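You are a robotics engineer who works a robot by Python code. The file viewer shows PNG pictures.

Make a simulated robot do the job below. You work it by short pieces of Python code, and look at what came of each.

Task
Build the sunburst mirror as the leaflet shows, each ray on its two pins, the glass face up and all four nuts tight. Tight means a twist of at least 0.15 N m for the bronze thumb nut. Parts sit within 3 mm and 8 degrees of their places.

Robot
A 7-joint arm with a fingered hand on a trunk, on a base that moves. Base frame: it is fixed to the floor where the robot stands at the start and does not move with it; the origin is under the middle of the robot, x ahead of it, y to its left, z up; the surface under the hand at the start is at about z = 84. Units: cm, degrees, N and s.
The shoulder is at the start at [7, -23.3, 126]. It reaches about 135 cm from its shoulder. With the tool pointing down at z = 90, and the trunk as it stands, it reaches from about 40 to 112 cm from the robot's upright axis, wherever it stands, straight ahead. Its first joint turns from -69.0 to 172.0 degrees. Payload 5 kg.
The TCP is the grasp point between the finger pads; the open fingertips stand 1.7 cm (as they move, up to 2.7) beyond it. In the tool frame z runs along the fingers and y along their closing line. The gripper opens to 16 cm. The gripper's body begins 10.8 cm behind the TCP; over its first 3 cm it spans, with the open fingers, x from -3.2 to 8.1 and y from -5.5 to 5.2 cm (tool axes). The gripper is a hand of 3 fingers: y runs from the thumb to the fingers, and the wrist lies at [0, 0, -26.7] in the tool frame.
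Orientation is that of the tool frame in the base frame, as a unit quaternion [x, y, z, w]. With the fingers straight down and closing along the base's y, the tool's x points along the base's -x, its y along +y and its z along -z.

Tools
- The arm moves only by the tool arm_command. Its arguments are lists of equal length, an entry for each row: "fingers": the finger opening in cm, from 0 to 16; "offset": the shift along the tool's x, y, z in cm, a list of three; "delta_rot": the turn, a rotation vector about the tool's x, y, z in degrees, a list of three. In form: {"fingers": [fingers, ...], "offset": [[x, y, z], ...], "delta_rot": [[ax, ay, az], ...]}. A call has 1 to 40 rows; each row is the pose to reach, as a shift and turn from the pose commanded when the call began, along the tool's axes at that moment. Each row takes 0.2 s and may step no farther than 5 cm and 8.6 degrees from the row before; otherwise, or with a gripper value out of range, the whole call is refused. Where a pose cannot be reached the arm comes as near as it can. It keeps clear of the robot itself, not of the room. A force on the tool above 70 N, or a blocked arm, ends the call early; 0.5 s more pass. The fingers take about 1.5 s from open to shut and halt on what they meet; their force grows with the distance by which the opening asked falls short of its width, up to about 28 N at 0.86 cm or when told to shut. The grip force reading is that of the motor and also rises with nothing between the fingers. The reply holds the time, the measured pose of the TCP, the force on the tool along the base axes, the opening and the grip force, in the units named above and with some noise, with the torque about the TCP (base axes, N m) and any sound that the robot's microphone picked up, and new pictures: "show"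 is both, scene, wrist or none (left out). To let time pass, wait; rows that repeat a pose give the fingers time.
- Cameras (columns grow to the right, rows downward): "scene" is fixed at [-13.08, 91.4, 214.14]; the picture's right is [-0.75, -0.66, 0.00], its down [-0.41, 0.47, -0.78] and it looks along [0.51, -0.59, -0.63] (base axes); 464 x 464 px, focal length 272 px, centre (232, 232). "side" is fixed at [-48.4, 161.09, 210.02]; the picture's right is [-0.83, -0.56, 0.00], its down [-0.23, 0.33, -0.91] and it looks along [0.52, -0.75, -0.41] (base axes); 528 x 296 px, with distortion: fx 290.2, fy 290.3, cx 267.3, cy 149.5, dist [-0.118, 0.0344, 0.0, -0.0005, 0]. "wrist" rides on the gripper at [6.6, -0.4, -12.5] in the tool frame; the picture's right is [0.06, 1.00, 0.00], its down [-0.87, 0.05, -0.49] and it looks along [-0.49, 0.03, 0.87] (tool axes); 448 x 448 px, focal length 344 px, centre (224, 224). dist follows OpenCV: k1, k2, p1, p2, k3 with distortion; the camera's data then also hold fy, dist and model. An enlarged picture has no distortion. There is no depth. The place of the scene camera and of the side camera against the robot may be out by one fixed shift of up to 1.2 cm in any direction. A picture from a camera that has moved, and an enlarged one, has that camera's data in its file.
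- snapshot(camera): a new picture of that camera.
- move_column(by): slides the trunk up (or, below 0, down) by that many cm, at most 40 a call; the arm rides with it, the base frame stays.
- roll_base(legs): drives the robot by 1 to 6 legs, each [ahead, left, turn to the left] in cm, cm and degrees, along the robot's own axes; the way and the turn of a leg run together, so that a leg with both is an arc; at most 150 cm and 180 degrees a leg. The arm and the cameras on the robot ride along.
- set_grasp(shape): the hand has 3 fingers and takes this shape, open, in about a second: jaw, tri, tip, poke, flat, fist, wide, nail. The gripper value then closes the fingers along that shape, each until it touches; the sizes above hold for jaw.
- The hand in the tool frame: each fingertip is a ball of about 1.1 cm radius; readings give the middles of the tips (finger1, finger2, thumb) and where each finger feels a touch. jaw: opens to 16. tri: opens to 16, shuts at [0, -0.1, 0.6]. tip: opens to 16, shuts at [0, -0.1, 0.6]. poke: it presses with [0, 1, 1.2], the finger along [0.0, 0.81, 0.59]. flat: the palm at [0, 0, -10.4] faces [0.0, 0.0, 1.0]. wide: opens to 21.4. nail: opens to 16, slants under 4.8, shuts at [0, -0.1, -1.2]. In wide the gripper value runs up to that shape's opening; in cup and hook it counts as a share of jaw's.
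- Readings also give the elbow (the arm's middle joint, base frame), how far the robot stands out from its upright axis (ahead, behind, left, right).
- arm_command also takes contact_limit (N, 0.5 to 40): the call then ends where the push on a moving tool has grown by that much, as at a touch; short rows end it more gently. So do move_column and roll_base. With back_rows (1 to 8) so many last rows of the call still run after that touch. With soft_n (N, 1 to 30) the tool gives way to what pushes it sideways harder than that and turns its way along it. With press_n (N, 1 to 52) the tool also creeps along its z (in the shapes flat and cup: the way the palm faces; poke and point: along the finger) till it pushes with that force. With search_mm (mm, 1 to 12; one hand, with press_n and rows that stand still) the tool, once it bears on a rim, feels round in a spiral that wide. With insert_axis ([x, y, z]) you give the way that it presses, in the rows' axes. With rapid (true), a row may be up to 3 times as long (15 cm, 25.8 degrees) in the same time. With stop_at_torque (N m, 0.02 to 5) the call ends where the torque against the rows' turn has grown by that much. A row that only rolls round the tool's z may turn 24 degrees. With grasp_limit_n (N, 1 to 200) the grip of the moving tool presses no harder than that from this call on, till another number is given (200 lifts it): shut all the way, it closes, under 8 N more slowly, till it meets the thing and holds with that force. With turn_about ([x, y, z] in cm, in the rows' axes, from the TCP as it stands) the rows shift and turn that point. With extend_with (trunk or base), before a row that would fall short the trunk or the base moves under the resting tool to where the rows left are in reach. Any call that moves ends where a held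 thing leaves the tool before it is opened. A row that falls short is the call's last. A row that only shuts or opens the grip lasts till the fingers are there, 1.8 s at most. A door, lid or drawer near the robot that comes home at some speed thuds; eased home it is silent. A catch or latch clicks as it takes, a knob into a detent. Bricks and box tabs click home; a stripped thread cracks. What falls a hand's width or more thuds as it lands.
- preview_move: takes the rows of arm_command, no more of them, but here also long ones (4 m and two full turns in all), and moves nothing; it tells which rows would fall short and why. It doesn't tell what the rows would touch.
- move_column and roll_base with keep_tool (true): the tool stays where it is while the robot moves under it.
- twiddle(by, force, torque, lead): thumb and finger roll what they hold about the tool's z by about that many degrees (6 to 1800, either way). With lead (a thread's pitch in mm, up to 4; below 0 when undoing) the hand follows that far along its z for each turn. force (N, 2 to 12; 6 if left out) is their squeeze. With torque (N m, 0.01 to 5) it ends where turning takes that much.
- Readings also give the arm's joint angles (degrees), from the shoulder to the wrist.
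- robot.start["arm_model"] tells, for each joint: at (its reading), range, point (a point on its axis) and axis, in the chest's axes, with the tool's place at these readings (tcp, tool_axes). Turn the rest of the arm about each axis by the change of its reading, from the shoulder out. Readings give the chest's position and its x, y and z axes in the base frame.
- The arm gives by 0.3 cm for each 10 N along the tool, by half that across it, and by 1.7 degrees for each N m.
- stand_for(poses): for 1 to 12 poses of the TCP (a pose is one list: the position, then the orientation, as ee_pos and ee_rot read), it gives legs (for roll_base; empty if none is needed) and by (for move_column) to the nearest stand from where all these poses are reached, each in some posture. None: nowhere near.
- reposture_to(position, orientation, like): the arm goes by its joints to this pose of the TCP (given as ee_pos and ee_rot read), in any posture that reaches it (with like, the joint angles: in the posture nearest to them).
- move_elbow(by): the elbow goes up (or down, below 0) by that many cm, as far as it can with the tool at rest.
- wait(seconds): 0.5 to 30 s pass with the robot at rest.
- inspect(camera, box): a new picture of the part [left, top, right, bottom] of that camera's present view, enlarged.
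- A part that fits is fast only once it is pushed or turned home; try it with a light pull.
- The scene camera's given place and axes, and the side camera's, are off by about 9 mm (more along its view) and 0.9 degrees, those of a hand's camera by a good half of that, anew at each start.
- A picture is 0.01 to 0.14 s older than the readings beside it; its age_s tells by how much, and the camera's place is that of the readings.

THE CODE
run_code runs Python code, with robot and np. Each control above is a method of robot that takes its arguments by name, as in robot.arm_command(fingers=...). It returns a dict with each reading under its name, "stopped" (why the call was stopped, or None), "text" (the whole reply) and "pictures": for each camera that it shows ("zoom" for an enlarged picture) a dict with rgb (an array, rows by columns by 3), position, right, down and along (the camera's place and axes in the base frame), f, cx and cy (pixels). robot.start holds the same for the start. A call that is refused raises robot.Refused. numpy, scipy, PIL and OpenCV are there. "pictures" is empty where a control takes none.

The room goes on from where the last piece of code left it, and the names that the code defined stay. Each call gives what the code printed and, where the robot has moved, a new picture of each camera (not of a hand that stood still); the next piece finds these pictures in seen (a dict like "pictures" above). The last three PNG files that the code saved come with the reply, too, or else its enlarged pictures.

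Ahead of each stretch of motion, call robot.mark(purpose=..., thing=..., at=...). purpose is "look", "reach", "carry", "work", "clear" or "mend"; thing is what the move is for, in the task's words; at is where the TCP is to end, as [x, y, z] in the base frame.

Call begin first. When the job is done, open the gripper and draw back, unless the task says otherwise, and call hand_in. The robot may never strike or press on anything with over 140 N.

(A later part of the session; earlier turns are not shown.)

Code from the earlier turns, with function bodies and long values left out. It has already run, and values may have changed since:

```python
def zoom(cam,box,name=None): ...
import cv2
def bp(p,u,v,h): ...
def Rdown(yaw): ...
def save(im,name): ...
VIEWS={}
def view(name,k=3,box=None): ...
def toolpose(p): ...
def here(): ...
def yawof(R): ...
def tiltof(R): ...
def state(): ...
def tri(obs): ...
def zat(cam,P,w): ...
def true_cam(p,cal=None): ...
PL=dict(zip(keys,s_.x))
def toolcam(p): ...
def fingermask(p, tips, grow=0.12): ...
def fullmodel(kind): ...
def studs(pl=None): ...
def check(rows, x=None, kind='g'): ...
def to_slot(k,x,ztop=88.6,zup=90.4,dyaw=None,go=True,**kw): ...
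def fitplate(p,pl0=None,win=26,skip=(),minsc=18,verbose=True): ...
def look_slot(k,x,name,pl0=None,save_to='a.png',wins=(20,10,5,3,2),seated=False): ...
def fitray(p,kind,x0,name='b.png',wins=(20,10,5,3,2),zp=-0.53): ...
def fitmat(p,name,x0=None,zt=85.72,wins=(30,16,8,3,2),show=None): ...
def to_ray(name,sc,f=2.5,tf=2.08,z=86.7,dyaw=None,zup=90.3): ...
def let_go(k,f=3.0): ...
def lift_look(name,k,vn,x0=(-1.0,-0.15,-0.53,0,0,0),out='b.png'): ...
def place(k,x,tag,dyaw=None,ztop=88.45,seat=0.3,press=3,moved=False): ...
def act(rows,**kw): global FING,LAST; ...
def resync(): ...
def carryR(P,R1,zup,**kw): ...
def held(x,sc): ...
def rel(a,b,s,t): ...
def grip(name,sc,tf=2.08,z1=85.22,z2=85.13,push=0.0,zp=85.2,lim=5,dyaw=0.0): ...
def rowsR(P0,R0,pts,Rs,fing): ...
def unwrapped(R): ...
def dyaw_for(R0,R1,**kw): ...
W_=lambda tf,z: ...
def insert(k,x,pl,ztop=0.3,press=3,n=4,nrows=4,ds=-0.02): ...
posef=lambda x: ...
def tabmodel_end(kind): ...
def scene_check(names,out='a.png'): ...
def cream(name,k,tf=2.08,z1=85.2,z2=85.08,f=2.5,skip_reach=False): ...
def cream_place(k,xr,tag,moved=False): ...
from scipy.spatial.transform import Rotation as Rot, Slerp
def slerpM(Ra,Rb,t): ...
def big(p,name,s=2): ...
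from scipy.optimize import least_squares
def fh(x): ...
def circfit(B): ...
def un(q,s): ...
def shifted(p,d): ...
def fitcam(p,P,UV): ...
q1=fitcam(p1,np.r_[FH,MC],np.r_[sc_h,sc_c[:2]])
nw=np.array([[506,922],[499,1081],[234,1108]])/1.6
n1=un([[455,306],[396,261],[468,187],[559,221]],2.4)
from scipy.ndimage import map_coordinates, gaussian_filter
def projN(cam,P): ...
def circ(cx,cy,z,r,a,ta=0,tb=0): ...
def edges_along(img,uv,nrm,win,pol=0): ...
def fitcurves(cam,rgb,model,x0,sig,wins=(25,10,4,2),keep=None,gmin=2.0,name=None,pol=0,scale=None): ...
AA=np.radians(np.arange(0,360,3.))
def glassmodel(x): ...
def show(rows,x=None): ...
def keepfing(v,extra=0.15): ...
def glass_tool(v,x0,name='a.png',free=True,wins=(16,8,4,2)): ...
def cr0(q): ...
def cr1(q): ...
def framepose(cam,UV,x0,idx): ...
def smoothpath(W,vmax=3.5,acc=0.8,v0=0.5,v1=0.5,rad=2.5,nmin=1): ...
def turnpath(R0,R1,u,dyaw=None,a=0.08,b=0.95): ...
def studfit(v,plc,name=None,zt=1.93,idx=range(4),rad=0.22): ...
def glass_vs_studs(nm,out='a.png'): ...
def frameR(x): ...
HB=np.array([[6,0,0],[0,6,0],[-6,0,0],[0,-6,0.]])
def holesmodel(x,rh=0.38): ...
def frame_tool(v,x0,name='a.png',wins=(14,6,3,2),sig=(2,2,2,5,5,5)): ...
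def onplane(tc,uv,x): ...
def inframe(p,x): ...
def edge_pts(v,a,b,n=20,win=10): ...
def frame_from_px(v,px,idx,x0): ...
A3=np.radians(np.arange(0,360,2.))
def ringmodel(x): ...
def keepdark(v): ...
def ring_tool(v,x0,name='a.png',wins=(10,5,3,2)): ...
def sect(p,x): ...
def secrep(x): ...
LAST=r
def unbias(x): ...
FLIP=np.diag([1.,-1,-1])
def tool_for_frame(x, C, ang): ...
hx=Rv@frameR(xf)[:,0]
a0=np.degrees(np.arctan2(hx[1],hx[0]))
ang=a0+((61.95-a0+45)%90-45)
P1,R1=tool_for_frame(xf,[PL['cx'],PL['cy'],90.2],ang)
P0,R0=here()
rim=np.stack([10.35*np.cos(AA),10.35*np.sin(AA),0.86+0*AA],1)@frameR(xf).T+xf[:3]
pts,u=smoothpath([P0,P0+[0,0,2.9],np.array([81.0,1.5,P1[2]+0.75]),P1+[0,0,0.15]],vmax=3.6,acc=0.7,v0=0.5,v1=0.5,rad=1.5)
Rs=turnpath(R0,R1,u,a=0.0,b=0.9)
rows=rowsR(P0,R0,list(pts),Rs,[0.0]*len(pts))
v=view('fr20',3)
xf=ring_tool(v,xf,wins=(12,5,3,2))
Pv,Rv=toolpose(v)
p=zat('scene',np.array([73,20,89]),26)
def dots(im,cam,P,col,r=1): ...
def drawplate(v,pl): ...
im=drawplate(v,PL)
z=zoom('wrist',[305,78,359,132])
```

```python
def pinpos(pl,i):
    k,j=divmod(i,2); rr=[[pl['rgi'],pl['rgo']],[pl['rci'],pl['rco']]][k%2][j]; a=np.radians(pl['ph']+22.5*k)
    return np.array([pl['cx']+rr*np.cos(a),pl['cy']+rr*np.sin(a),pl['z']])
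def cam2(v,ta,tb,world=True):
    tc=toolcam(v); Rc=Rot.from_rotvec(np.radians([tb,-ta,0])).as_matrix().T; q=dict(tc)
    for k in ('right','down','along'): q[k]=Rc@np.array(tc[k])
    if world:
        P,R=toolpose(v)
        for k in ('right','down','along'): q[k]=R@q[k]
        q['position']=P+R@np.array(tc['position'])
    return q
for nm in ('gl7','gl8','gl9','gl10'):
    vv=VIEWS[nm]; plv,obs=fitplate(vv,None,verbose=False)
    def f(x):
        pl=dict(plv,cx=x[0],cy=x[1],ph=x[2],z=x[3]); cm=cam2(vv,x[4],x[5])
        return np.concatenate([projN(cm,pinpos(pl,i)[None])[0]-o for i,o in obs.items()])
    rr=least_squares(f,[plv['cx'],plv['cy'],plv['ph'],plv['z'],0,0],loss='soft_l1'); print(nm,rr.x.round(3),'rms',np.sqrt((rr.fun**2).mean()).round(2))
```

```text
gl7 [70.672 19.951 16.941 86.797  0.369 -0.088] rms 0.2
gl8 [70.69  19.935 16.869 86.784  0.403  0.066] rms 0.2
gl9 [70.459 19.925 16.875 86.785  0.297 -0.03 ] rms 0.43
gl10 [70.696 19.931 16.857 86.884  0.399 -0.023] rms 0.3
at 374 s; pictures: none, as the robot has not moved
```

```python
TA=0.38
def camW(v): return cam2(v,TA,0)
def camT(v): return cam2(v,TA,0,world=False)
def ring_tool(v,x0,name='a.png',wins=(10,5,3,2)):
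    return fitcurves(camT(v),v['rgb'],ringmodel,x0[:6],[1,1,1,5,3,3],wins=wins,name=name,keep=keepdark(v))
x13=ring_tool(VIEWS['fr13'],np.array([0.04,7.326,1.075,56.353,0.4,7.807]),name=None); P_,R_=toolpose(VIEWS['fr13']); print('on mat normal',R_@frameR(x13)[:,2], 'z',(P_+R_@x13[:3])[2])
# glass and plate edge in the plate frame, from gl10
vv=VIEWS['gl10']; pl10=dict(PL,cx=70.696,cy=19.931,ph=16.857,z=86.884); c10=cam2(vv,0.399,-0.023)
xg=fitcurves(c10,vv['rgb'],glassmodel,[70.73,19.93,86.9,5.57,0,0],[1,1,1,0.001,.001,.001],keep=keepfing(vv),wins=(8,4,2)); GOFF=xg[:3]-[pl10['cx'],pl10['cy'],pl10['z']]; print('glass offset',GOFF)
print([round(float(np.hypot(*(bp(c10,*e,pl10['z']-0.82)[:2]-[pl10['cx'],pl10['cy']]))),3) for e in ((533.3,1040.8),(720,1048.5),(933.3,1001.7),(304,968.2))])
def plate_under(v,pin_uv,name='b.png'):
    cam=camW(v); img=gaussian_filter(np.sqrt(v['rgb'].astype(float)/255)*255,(1,1,0))
    PHI=16.92
    def mk(x): return dict(PL,cx=x[0],cy=x[1],z=x[2],ph=PHI)
    x=np.array([PL['cx'],PL['cy'],PL['z']])
    x[:2]+=(bp(cam,pin_uv[0],pin_uv[1],x[2])-pinpos(mk(x),1))[:2]
    ag=np.radians(np.arange(140,240,1.5)); ap=np.radians(np.r_[np.arange(-2,10,1.),np.arange(21,29,1.),np.arange(46,55,1.)])
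    kd=keepdark(v)
    for win in (10,5,3):
        G=lambda x,d=0:circ(x[0]+GOFF[0],x[1]+GOFF[1],x[2]+GOFF[2],5.57,ag+d)
        uv=projN(cam,G(x)); t=projN(cam,G(x,0.01))-uv; t/=np.linalg.norm(t,axis=1)[:,None]; n=np.stack([t[:,1],-t[:,0]],1)
        d,g=edges_along(img,uv,n,win); E_=uv+d[:,None]*n
        ok=(uv[:,1]>GLO)&(uv[:,1]<GHI)&(uv[:,0]>1150)&(uv[:,0]<1335)&(g>2)
        f=lambda y:np.r_[(projN(cam,pinpos(mk(y),1)[None])[0]-pin_uv)*3,((projN(cam,G(y))-E_)*n).sum(1)[ok]*0.5,(y[2]-PL['z'])/0.3]
        rr=least_squares(f,x,loss='soft_l1'); x=rr.x
    print('plate',x.round(3),'n',ok.sum(),'res',np.abs(rr.fun).max().round(2))
    pl=mk(x); im=v['rgb'].copy()
    dots(im,cam,circ(x[0],x[1],x[2]-0.82,13.36,A3),(0,255,0)); dots(im,cam,G(x)[ok],(0,255,255))
    dots(im,cam,circ(*pinpos(pl,1),0.1,AA[::10]),(0,255,0))
    for S in np.array(studs(pl)):
        dots(im,cam,circ(*S,pl['z']+1.91,0.2,AA[::6]),(255,0,255))
        for z in (0,0.3): dots(im,cam,circ(*S,pl['z']+z,0.3,AA[::6]),(255,128,0))
    A=cv2.resize(im[160:620,200:520],None,fx=2,fy=2,interpolation=cv2.INTER_CUBIC); B=cv2.resize((255*(im[230:690,930:1344]/255.)**0.7).astype(np.uint8),None,fx=2,fy=2,interpolation=cv2.INTER_CUBIC)
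    save(np.hstack([A,B]),name)
    return pl
def hole_errors(v,xf,pl):
    Pv,Rv=toolpose(v); Hh=(HB+[0,0,0.86])@frameR(xf).T+xf[:3]; Hw=Hh@Rv.T+Pv; S=np.array(studs(pl))
    idx=[np.argmin(np.linalg.norm(S-h[:2],axis=1)) for h in Hw]; e=S[idx]-Hw[:,:2]
    C=Hw.mean(0); rot=np.degrees(np.mean([np.cross(h[:2]-C[:2],ee)/36 for h,ee in zip(Hw,e)]))
    print('stud minus hole: mean',e.mean(0).round(3),'rot',round(rot,2),'bottom over stud tops',(Hw[:,2]-pl['z']-1.91).round(2),'normal',(Rv@frameR(xf)[:,2]).round(4))
    return e.mean(0),rot,C,Rv@frameR(xf)[:,2]
GLO,GHI=400,570
xf=ring_tool(v,xf+np.array([0.09,0,0,0,-0.38,0]),name=None)
pl=plate_under(v,np.array([463.25,445.25])); he=hole_errors(v,xf,pl)
```

```text
fit [ 0.05   7.323  1.12  56.327  0.387  7.808] n 223 med 0.31 inl 212
on mat normal [-0.     0.004 -1.   ] z 85.63844734288242
fit [70.779 19.969 86.892  5.57   0.     0.   ] n 120 med 0.64 inl 87
glass offset [0.083 0.038 0.008]
[13.247, 13.248, 13.247, 13.28]
fit [ 0.077  7.193  1.043 56.307  0.845 11.317] n 225 med 0.35 inl 196
plate [71.006 19.612 86.941] n 23 res 0.97
stud minus hole: mean [ 0.054 -0.149] rot -0.11 bottom over stud tops [0.63 0.69 0.55 0.5 ] normal [-0.017  0.001 -1.   ]
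at 374 s; pictures: b.png
```

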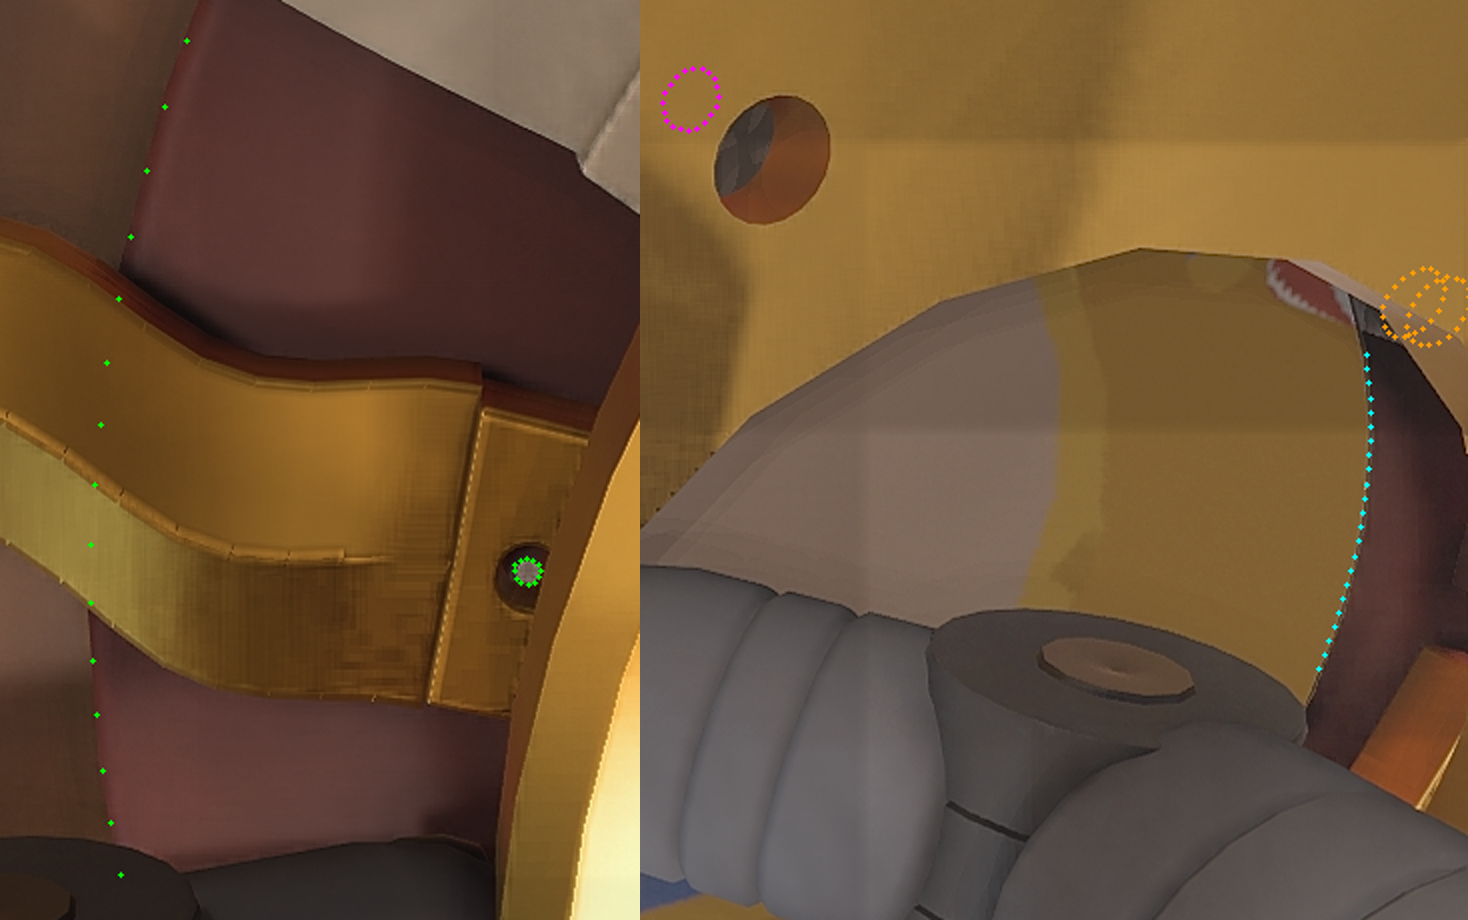

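```python
P0,R0=here(); Pv,Rv=toolpose(v)
e,rot,C,nrm=he
nt=np.array([0,0.003,-1.0]); ax=np.cross(nrm,nt); dR=Rot.from_euler('z',rot,degrees=True).as_matrix()@Rot.from_rotvec(ax).as_matrix()
R1=dR@Rv; P1=C+np.r_[e,0]+dR@(Pv-C)
print(P1-Pv,np.degrees(ax))
zs=[0.1,0.3,0.55,0.8,1.2,1.6,1.95,2.2,2.4]
pts=[Pv+(P1-Pv)*(0.6 if i==0 else 1)-[0,0,z] for i,z in enumerate(zs)]
rows=rowsR(Pv,Rv,pts,[slerpM(Rv,R1,0.6)]+[R1]*(len(zs)-1),[0.0]*len(zs))
r=act(rows,contact_limit=3.5); state()
v=view('fr21',3); xf=ring_tool(v,xf,wins=(14,6,3,2)); secrep(xf)
Pv,Rv=toolpose(v); print('frame centre',Pv+Rv@xf[:3],'normal',Rv@frameR(xf)[:,2])
p=zat('side',np.array([73,20,88]),26); big(p,'b.png',2)
```

```text
[ 0.054 -0.162  0.117] [ 0.107 -0.999 -0.003]
t 376.1 stop None P [77.33 23.19 87.48] yaw 118.45 tilt [-9.7  -5.98] F [0.2, 1.2, -1.8] T [0.08, -0.09, -0.06] open 5.47 gf 28.0 q [110.2, 31.3, -124.7, 99.2, -72.6, 20.6, -45.3]
   tips [[1.5, 3.64, -0.58], [-1.46, 3.59, -0.74], [-0.01, -3.62, -0.83]] {'touch': [[2.13, 3.26, 0.54], [-2.12, 3.14, 0.57], [0.04, -2.8, -0.71]]}
fit [ 0.078  7.192  1.006 56.486  0.716 11.16 ] n 219 med 0.33 inl 180
  (radius, height over frame bottom) tips [[4.05, 1.75], [4.17, 1.86], [10.96, 0.57]] touch [[4.45, 0.58], [4.61, 0.48], [10.14, 0.61]]
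frame centre [70.996 19.677 87.923] normal [-0.005 -0.001 -1.   ]
at 376 s; pictures: scene, wrist, side, a.png, b.png
```

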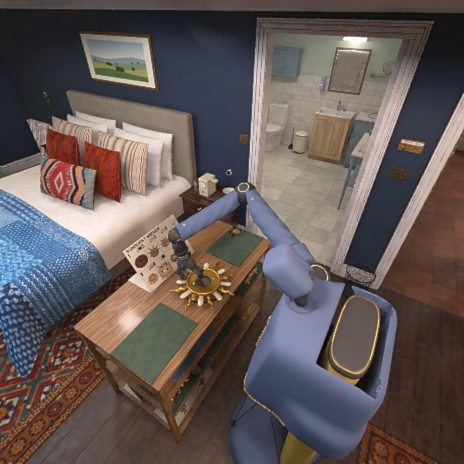

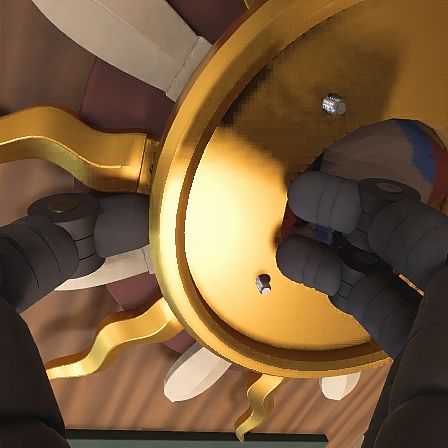

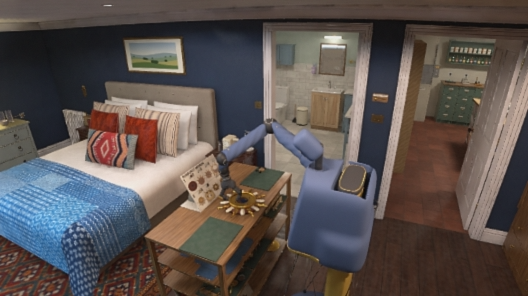

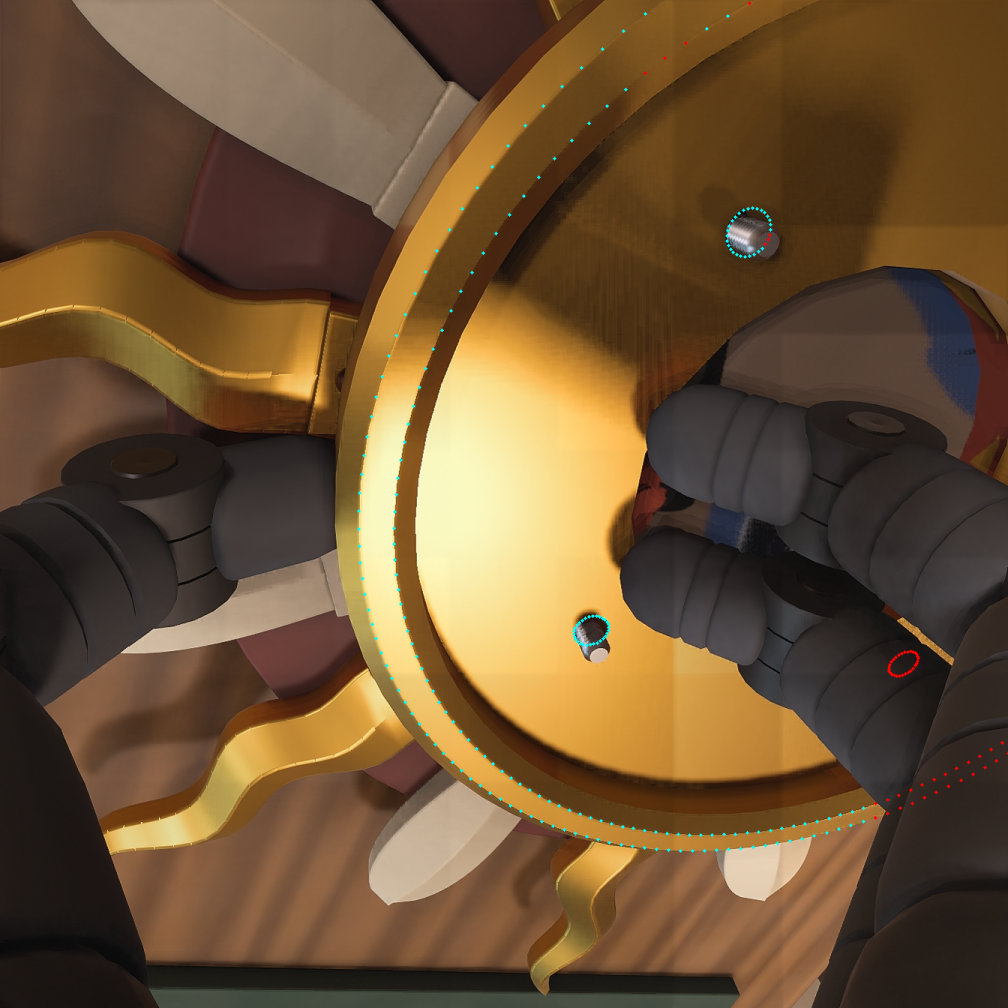

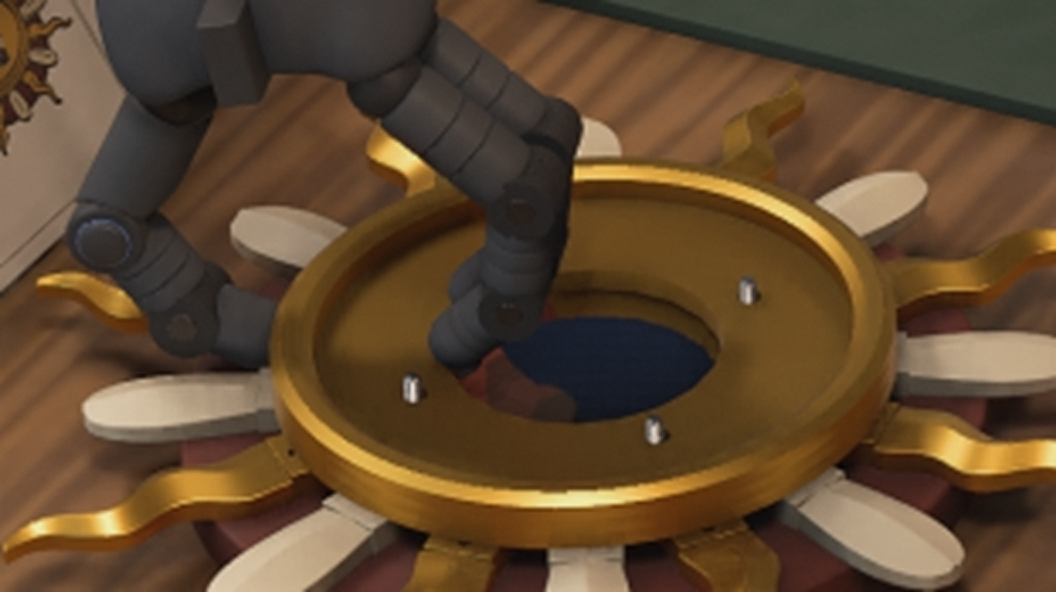

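```python
robot.mark(purpose='clear',thing='gold frame',at=[77.4,23.2,89.5])
P0,R0=here()
zs=[-0.05,0.05,0.2,0.35,0.5]
rows=rowsR(P0,R0,[P0+[0,0,z] for z in zs],[R0]*5,[5.2,5.7,6.15,6.15,6.15])
r=act(rows); state()
v=view('fr22',3); xf=ring_tool(v,xf+np.array([0,-0.1,0.6,0,0,0]),wins=(25,12,6,3,2)); secrep(xf)
Pv,Rv=toolpose(v); print('frame centre',Pv+Rv@xf[:3],'normal',Rv@frameR(xf)[:,2])
```

```text
t 377.5 stop None P [77.39 23.16 87.99] yaw 118.53 tilt [-9.69 -5.84] F [-0.7, 0.7, 0.6] T [-0.01, 0.0, 0.01] open 6.04 gf 0.1 q [110.4, 31.4, -124.6, 99.3, -72.9, 20.9, -45.5]
   tips [[1.56, 3.89, -0.16], [-1.55, 4.01, -0.22], [0.01, -3.94, -0.43]] {}
fit [-0.027  7.156  1.594 56.844  0.777 11.397] n 219 med 0.32 inl 181
  (radius, height over frame bottom) tips [[3.88, 1.95], [3.77, 2.0], [11.28, 0.65]] touch []
frame centre [70.936 19.682 87.84 ] normal [-0.002  0.004 -1.   ]
at 378 s; pictures: scene, wrist, side, a.png
```

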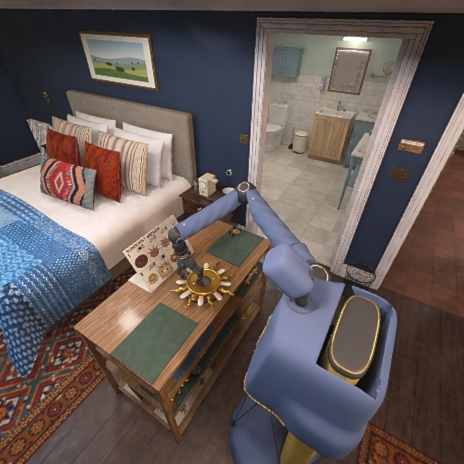

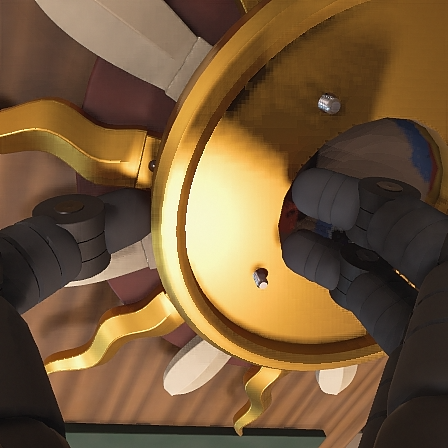

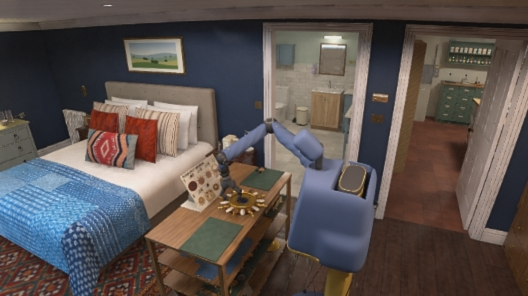

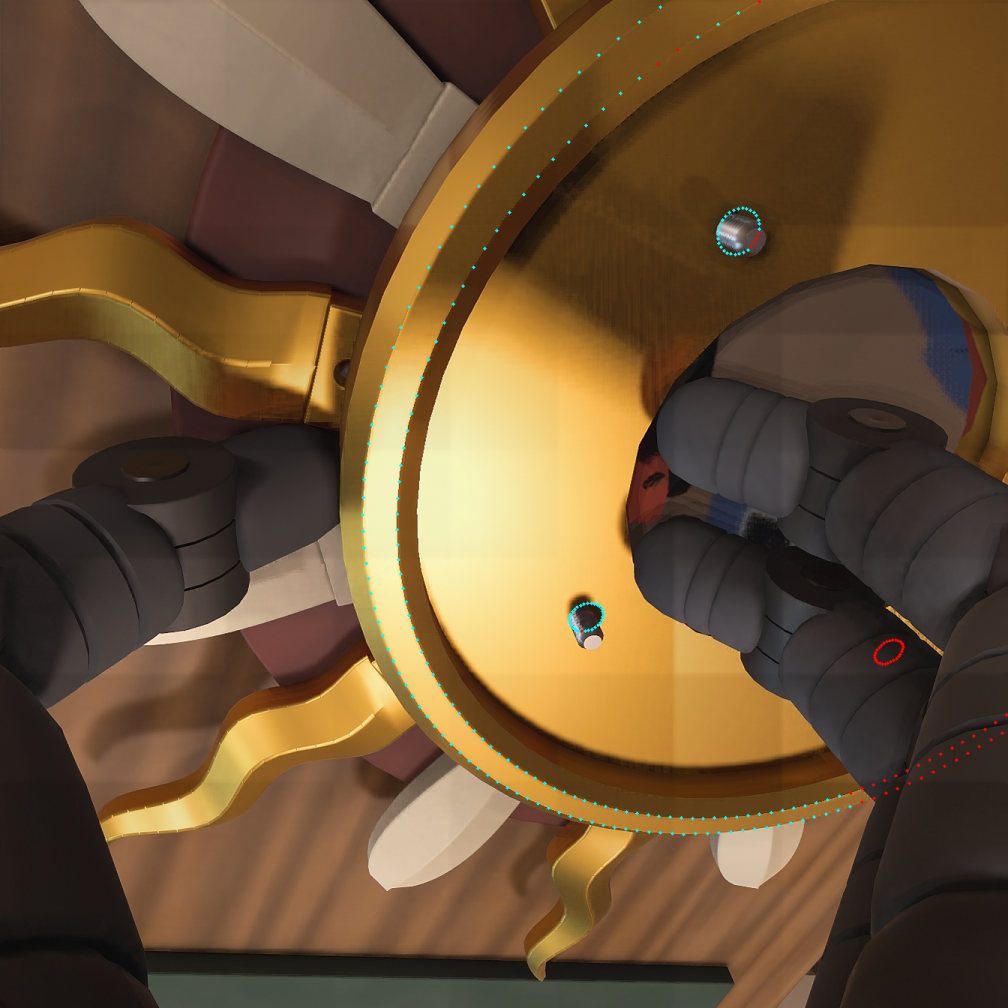

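```python
im=VIEWS['gl2']['rgb']; save(cv2.resize((255*(im[800:1230,20:470]/255.)**0.6).astype(np.uint8),None,fx=2.4,fy=2.4,interpolation=cv2.INTER_CUBIC),'a.png')
z=zoom('wrist',[235,250,290,305]); z2=zoom('wrist',[302,76,357,131])
save(np.hstack([cv2.resize((255*(q['rgb']/255.)**0.7).astype(np.uint8),None,fx=1.4,fy=1.4,interpolation=cv2.INTER_CUBIC) for q in (z,z2)]),'b.png')
p=zat('side',np.array([91,-31,86]),10); p2=zat('side',np.array([96,22,92]),22)
save(np.vstack([cv2.resize(q['rgb'],None,fx=2,fy=2,interpolation=cv2.INTER_CUBIC) for q in (p,p2)]),'c.png')
```

```text
at 378 s; pictures: a.png, b.png, c.png
```

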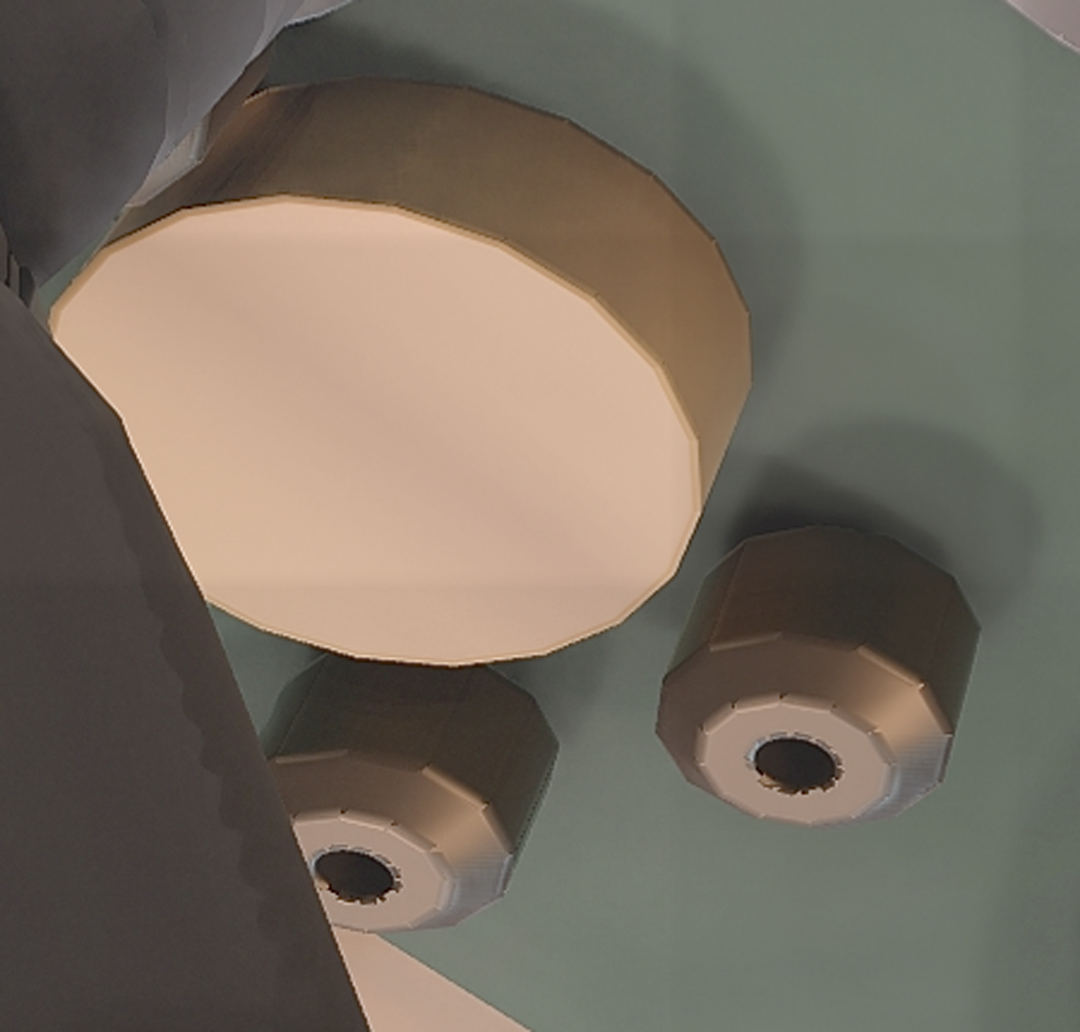

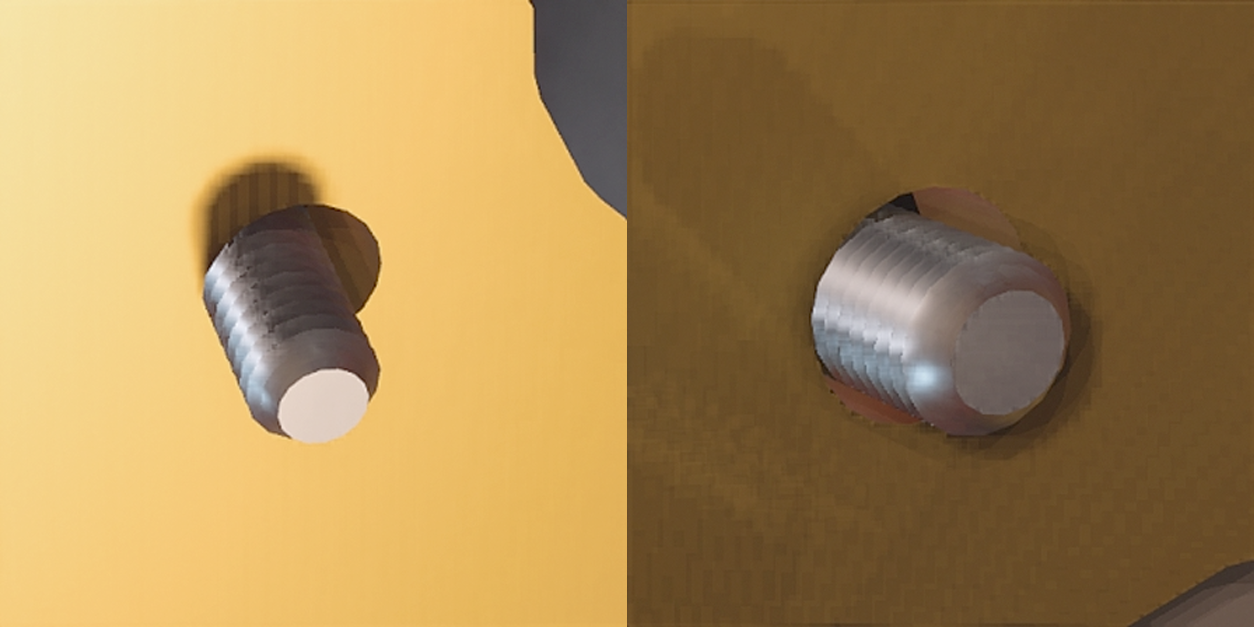

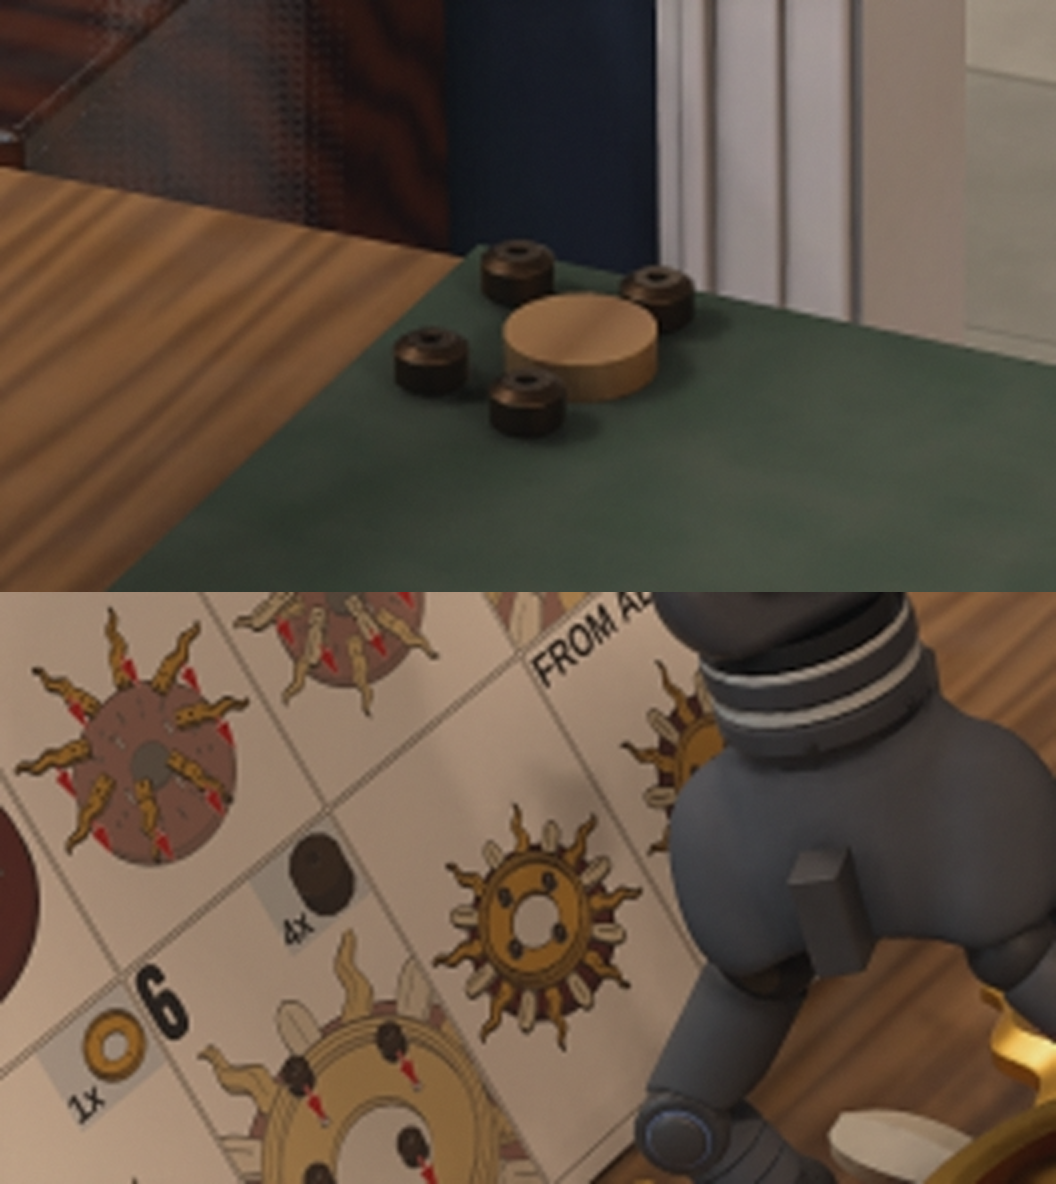

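```python
vv=VIEWS['gl2']; c2=camW(vv); cs=camW(VIEWS['start'])
cq=lambda q:(np.array(q,float)+0.5)/2.4-0.5+[20,800]
top,err=tri([(c2,cq([795,765])),(cs,nw[0])]); print('N1 top',top,err)
for zt in (86.4,86.5,86.6):
    T=bp(c2,*cq([795,765]),zt); o=[]
    R_=np.mean([np.hypot(*(bp(c2,*cq(q),84.8)[:2]-T[:2])) for q in ([820,525],[748,538],[890,537],[955,575],[980,628])])
    hs=[least_squares(lambda h:np.hypot(*(bp(c2,*cq(q),h[0])[:2]-T[:2]))-R_,[86]).x[0] for q in ([781,633],[860,645],[708,645])]
    print(zt,T.round(2),'base radius',round(R_,3),'shoulder z',np.round(hs,2),'width at shoulder',np.linalg.norm(bp(c2,*cq([657,725]),np.mean(hs))-bp(c2,*cq([950,735]),np.mean(hs))).round(2),'top r',(np.linalg.norm(bp(c2,*cq([700,745]),zt)-bp(c2,*cq([890,765]),zt))/2).round(2),'hole',np.linalg.norm(bp(c2,*cq([754,760]),zt)-bp(c2,*cq([837,768]),zt)).round(2))
pk=np.array([bp(c2,*cq(q),86.3) for q in ([50,325],[105,245],[290,195],[505,243],[662,368],[700,510],[620,622],[455,665],[290,640])]); print('puck',circfit(pk))
print('puck base',circfit(np.array([bp(c2,*cq(q),84.8) for q in ([360,76],[470,88],[567,120],[655,175],[717,242],[750,315])])))
# stud height over the floor
cw=camW(VIEWS['fr22']); Pv,Rv=toolpose(VIEWS['fr22']); Hw=(HB@frameR(xf).T+xf[:3])@Rv.T+Pv; print(Hw)
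for h in (0.8,0.9,1.0,1.1): print(h,bp(cw,592*1344/1008,642*1344/1008,Hw[2,2]+h)[:2]-Hw[2,:2], bp(cw,757*1344/1008,240*1344/1008,Hw[3,2]+h)[:2]-Hw[3,:2])
```

```text
N1 top [ 87.927 -27.128  86.396] [0.9, 0.4]
86.4 [ 87.94 -27.13  86.4 ] base radius 1.097 shoulder z [85.98 85.98 85.87] width at shoulder 2.46 top r 0.77 hole 0.68
86.5 [ 87.84 -27.22  86.5 ] base radius 1.011 shoulder z [86.02 86.02 85.78] width at shoulder 2.46 top r 0.77 hole 0.67
86.6 [ 87.73 -27.32  86.6 ] base radius 0.936 shoulder z [86.07 86.07 85.74] width at shoulder 2.46 top r 0.76 hole 0.67
puck (array([ 88.63 , -31.523,   2.462]), np.float64(0.031195820959307063))
puck base (array([ 88.767, -31.438,   2.484]), np.float64(0.008831010095029956))
[[68.083 14.404 87.823]
 [65.658 22.535 87.861]
 [73.789 24.96  87.857]
 [76.214 16.829 87.819]]
0.8 [0.063 0.088] [0.05  0.024]
0.9 [0.14  0.033] [0.107 0.036]
1.0 [ 0.217 -0.022] [0.165 0.047]
1.1 [ 0.294 -0.077] [0.222 0.059]
at 378 s; pictures: none, as the robot has not moved
```

```python
NUT={i+1:bp(cs,*nw[i],86.35)[:2] for i in range(3)}
dN=np.mean([NUT[i+1]-bp(q1,*n1[i],86.35)[:2] for i in range(3)],0); NUT[4]=bp(q1,*n1[3],86.35)[:2]+dN
PUCK=bp(cs,330/1.6,938/1.6,86.3)[:2]; print(NUT,PUCK)
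def handspheres(f):
    yf=1.03+f/2; yt=-(1.25+f/2); S=[]
    for x in (1.5,-1.5):
        for t in (0,0.33,0.66): S.append([x,yf+2.55*t,-1.22-0.8*t,1.05])
        for dx in (-0.55,0.55): S.append([x+dx,yf+2.55,-2.05,1.22])
        S.append([x,yf+3.3,-3.8,1.1])
    for t in (0,0.33,0.66): S.append([0,yt-2.6*t,-1.3-0.8*t,1.17])
    for dx in (-0.55,0.55): S.append([dx,yt-2.6,-2.1,1.3])
    return np.array(S)
def cyl_gap(W,r,obs):
    g=1e9
    for (cx,cy,R_,zt) in obs:
        d=np.hypot(W[:,0]-cx,W[:,1]-cy)-R_; h=W[:,2]-zt
        dist=np.where(h<=0,d,np.where(d<=0,h,np.hypot(d,h))); g=min(g,(dist-r).min())
    return g
YN=0.27
def pick_gap(i,yaw,left,f=2.7,z=85.1):
    R=Rdown(yaw).as_matrix(); P=np.r_[NUT[i],z]-R@np.array([0,YN,0]); S=handspheres(f); W=S[:,:3]@R.T+P
    return cyl_gap(W,S[:,3],[(*PUCK,2.5,86.3)]+[(*NUT[j],1.22,86.3) for j in left if j!=i])
ys=np.arange(-180,180,15); print('yaw   ',' '.join('%5d'%y for y in ys))
for i,left in ((1,[1,2,3,4]),(2,[1,2,3,4]),(2,[2,3,4]),(3,[3,4]),(4,[3,4]),(4,[4]),(3,[3])):
    print(i,'%-12s'%left,' '.join('%5.1f'%pick_gap(i,y,left) for y in ys))
print('high grip'); 
for i,left in ((1,[1,2,3,4]),(4,[4])): print(i,'%-12s'%left,' '.join('%5.1f'%pick_gap(i,y,left,z=85.7) for y in ys))
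```

```text
{1: array([ 87.932, -27.135]), 2: array([ 92.181, -27.715]), 3: array([ 93.424, -34.255]), 4: array([ 88.49 , -35.238])} [ 88.661 -31.251]
yaw     -180  -165  -150  -135  -120  -105   -90   -75   -60   -45   -30   -15     0    15    30    45    60    75    90   105   120   135   150   165
1 [1, 2, 3, 4]  -1.0  -1.0  -1.0  -1.0  -1.0  -1.0  -0.6  -0.8  -0.8  -0.3  -0.9  -1.1  -1.1  -1.1  -1.1  -1.1  -0.6  -0.9  -0.9  -0.6  -1.0  -1.0  -1.0  -1.0
2 [1, 2, 3, 4]  -1.0  -0.7  -0.3  -0.1  -0.6  -0.9  -0.9  -0.8  -1.1  -1.1  -1.1  -0.8  -0.4  -0.4  -0.3  -0.8  -0.8  -0.7  -1.0  -1.0  -0.8  -0.8  -0.8  -1.0
2 [2, 3, 4]     -1.0  -0.7  -0.3  -0.1   0.8   0.7  -0.1  -0.8  -1.1  -1.1  -1.1  -0.8  -0.4  -0.4  -0.2   0.5  -0.1  -0.7  -1.0  -1.0  -0.8  -0.8  -0.8  -1.0
3 [3, 4]         1.1   0.1  -0.6  -0.8  -0.9  -0.8  -0.7  -0.8  -0.4   0.3   1.0   0.4  -0.2  -0.7  -0.8  -0.8  -0.5  -0.8  -0.8  -0.7  -0.5  -0.5   0.1   0.7
4 [3, 4]        -1.1  -1.1  -1.1  -0.7  -0.3  -0.5  -0.5  -1.0  -1.0  -1.0  -1.0  -1.0  -1.0  -1.0  -1.0  -1.0  -1.0  -0.9  -0.7  -0.8  -0.4  -0.9  -1.1  -1.1
4 [4]           -1.1  -1.1  -1.1  -0.7   0.0   0.3  -0.4  -1.0  -1.0  -1.0  -1.0  -1.0  -1.0  -1.0  -1.0  -1.0  -1.0  -0.9  -0.2   0.5  -0.2  -0.9  -1.1  -1.1
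3 [3]            1.1   0.1  -0.6  -0.8  -0.9  -0.8  -0.4   0.4   1.3   1.7   1.0   0.4  -0.2  -0.7  -0.8  -0.8  -0.5  -0.8  -0.8  -0.7  -0.0   0.5   1.2   1.8
high grip
1 [1, 2, 3, 4]  -0.4  -0.4  -0.4  -0.4  -0.4  -0.4  -0.3  -0.2  -0.3  -0.1  -0.4  -0.5  -0.5  -0.5  -0.5  -0.5  -0.2  -0.4  -0.4  -0.1  -0.4  -0.4  -0.4  -0.4
4 [4]           -0.5  -0.5  -0.5  -0.3   0.2   0.4  -0.1  -0.4  -0.4  -0.4  -0.4  -0.4  -0.4  -0.4  -0.4  -0.4  -0.4  -0.4   0.0   0.6   0.0  -0.4  -0.5  -0.5
at 378 s; pictures: none, as the robot has not moved
```

```python
import inspect as _I
state()
print(NUT, PUCK, YN, PL, studs())
print(LAST['text'])
```

```text
t 377.5 stop None P [77.39 23.16 87.99] yaw 118.53 tilt [-9.69 -5.84] F [-0.7, 0.7, 0.6] T [-0.01, 0.0, 0.01] open 6.04 gf 0.1 q [110.4, 31.4, -124.6, 99.3, -72.9, 20.9, -45.5]
   tips [[1.56, 3.89, -0.16], [-1.55, 4.01, -0.22], [0.01, -3.94, -0.43]] {}
{1: array([ 87.932, -27.135]), 2: array([ 92.181, -27.715]), 3: array([ 93.424, -34.255]), 4: array([ 88.49 , -35.238])} [ 88.661 -31.251] 0.27 {'cx': 70.86, 'cy': 19.93, 'ph': 16.95, 'z': 86.87, 'rgi': np.float64(8.267102024478465), 'rgo': np.float64(10.16273533432421), 'rci': np.float64(8.660779898933296), 'rco': np.float64(9.756595064351284)} [[73.681 25.225]
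 [65.565 22.751]
 [68.039 14.635]
 [76.155 17.109]]
t: 377.5
ee_pos: [77.16, 23.23, 88.0]
ee_rot: [0.856, -0.508, -0.046, 0.089]
ft_force: [-0.7, 0.7, 0.6]
wrist_torque: [-0.01, 0.0, 0.01]
opening: 6.04
grasp_force: 0.1
shape: nail
fingertips: [[1.56, 3.89, -0.16], [-1.55, 4.01, -0.22], [0.01, -3.94, -0.43]]
joint angles: [110.4, 31.4, -124.6, 99.3, -72.9, 20.9, -45.5]
elbow: [61.94, -6.57, 140.64]
joints allow a turn about the tool's z of: [220.0, -130.0]
trunk travel left (down, up): [-64.8, 29.2]
robot x, y, heading: [0.34, 32.71, 9.9]
stands out: [85.0, 28.0, 28.0, 60.3]
chest position: [0.87, 32.77, 125.56]
chest axes: [[0.9849, 0.1732, -0.0049], [-0.1732, 0.9849, 0.0036], [0.0055, -0.0027, 1.0]]
at 378 s; pictures: none, as the robot has not moved
```

```python
z1=zat('scene',[90.5,-31,85.5],40); save(z1['rgb'] if isinstance(z1,dict) else z1,'nuts_scene.png') if False else None
import itertools
def best(i,left,f=2.5,z=85.2):
    ys=np.arange(-180,180,5); g=np.array([pick_gap(i,y,left,f,z) for y in ys])
    loc=[(int(ys[k]),round(float(g[k]),2)) for k in range(len(ys)) if g[k]>=g[k-1] and g[k]>=g[(k+1)%len(ys)] and g[k]>-0.3]
    return loc
for n in (4,3,2,1):
    for left in itertools.combinations([1,2,3,4],n):
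        for i in left:
            print(left,i,best(i,left))
```

```text
(1, 2, 3, 4) 1 [(-45, -0.26)]
(1, 2, 3, 4) 2 [(-150, -0.15), (-130, -0.01), (0, -0.29), (10, -0.29), (25, -0.25)]
(1, 2, 3, 4) 3 [(-170, -0.29), (-160, -0.3), (-40, 0.72), (-5, -0.07), (160, 0.59)]
(1, 2, 3, 4) 4 [(-125, -0.23)]
(1, 2, 3) 1 [(-45, -0.26)]
(1, 2, 3) 2 [(-150, -0.15), (-130, -0.01), (0, -0.29), (10, -0.29), (25, -0.25)]
(1, 2, 3) 3 [(-170, -0.29), (-160, -0.3), (-50, 1.7), (-5, -0.07), (150, 1.14)]
(1, 2, 4) 1 [(-45, -0.26)]
(1, 2, 4) 2 [(-135, 0.29), (10, 0.41)]
(1, 2, 4) 4 [(-110, 0.41), (105, 0.41)]
(1, 3, 4) 1 [(-60, 0.49), (80, 0.49)]
(1, 3, 4) 3 [(-35, 1.1), (175, 1.12)]
(1, 3, 4) 4 [(-125, -0.23)]
(2, 3, 4) 2 [(-150, -0.15), (-115, 1.15), (0, -0.29), (10, -0.29), (40, 0.52)]
(2, 3, 4) 3 [(-170, -0.29), (-160, -0.3), (-40, 0.72), (-5, -0.07), (160, 0.59)]
(2, 3, 4) 4 [(-125, -0.23)]
(1, 2) 1 [(-45, -0.26)]
(1, 2) 2 [(-135, 0.29), (10, 0.41)]
(1, 3) 1 [(-60, 0.49), (80, 0.49)]
(1, 3) 3 [(-50, 1.8), (165, 1.8)]
(1, 4) 1 [(-60, 0.49), (80, 0.49)]
(1, 4) 4 [(-110, 0.41), (105, 0.41)]
(2, 3) 2 [(-150, -0.15), (-115, 1.15), (0, -0.29), (10, -0.29), (40, 0.52)]
(2, 3) 3 [(-170, -0.29), (-160, -0.3), (-50, 1.7), (-5, -0.07), (150, 1.14)]
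(2, 4) 2 [(-115, 1.15), (25, 1.14)]
(2, 4) 4 [(-110, 0.41), (105, 0.41)]
(3, 4) 3 [(-35, 1.1), (175, 1.12)]
(3, 4) 4 [(-125, -0.23)]
(1,) 1 [(-60, 0.49), (80, 0.49)]
(2,) 2 [(-115, 1.15), (25, 1.14)]
(3,) 3 [(-50, 1.8), (165, 1.8)]
(4,) 4 [(-110, 0.41), (105, 0.41)]
at 378 s; pictures: 2954_zoom.png
```

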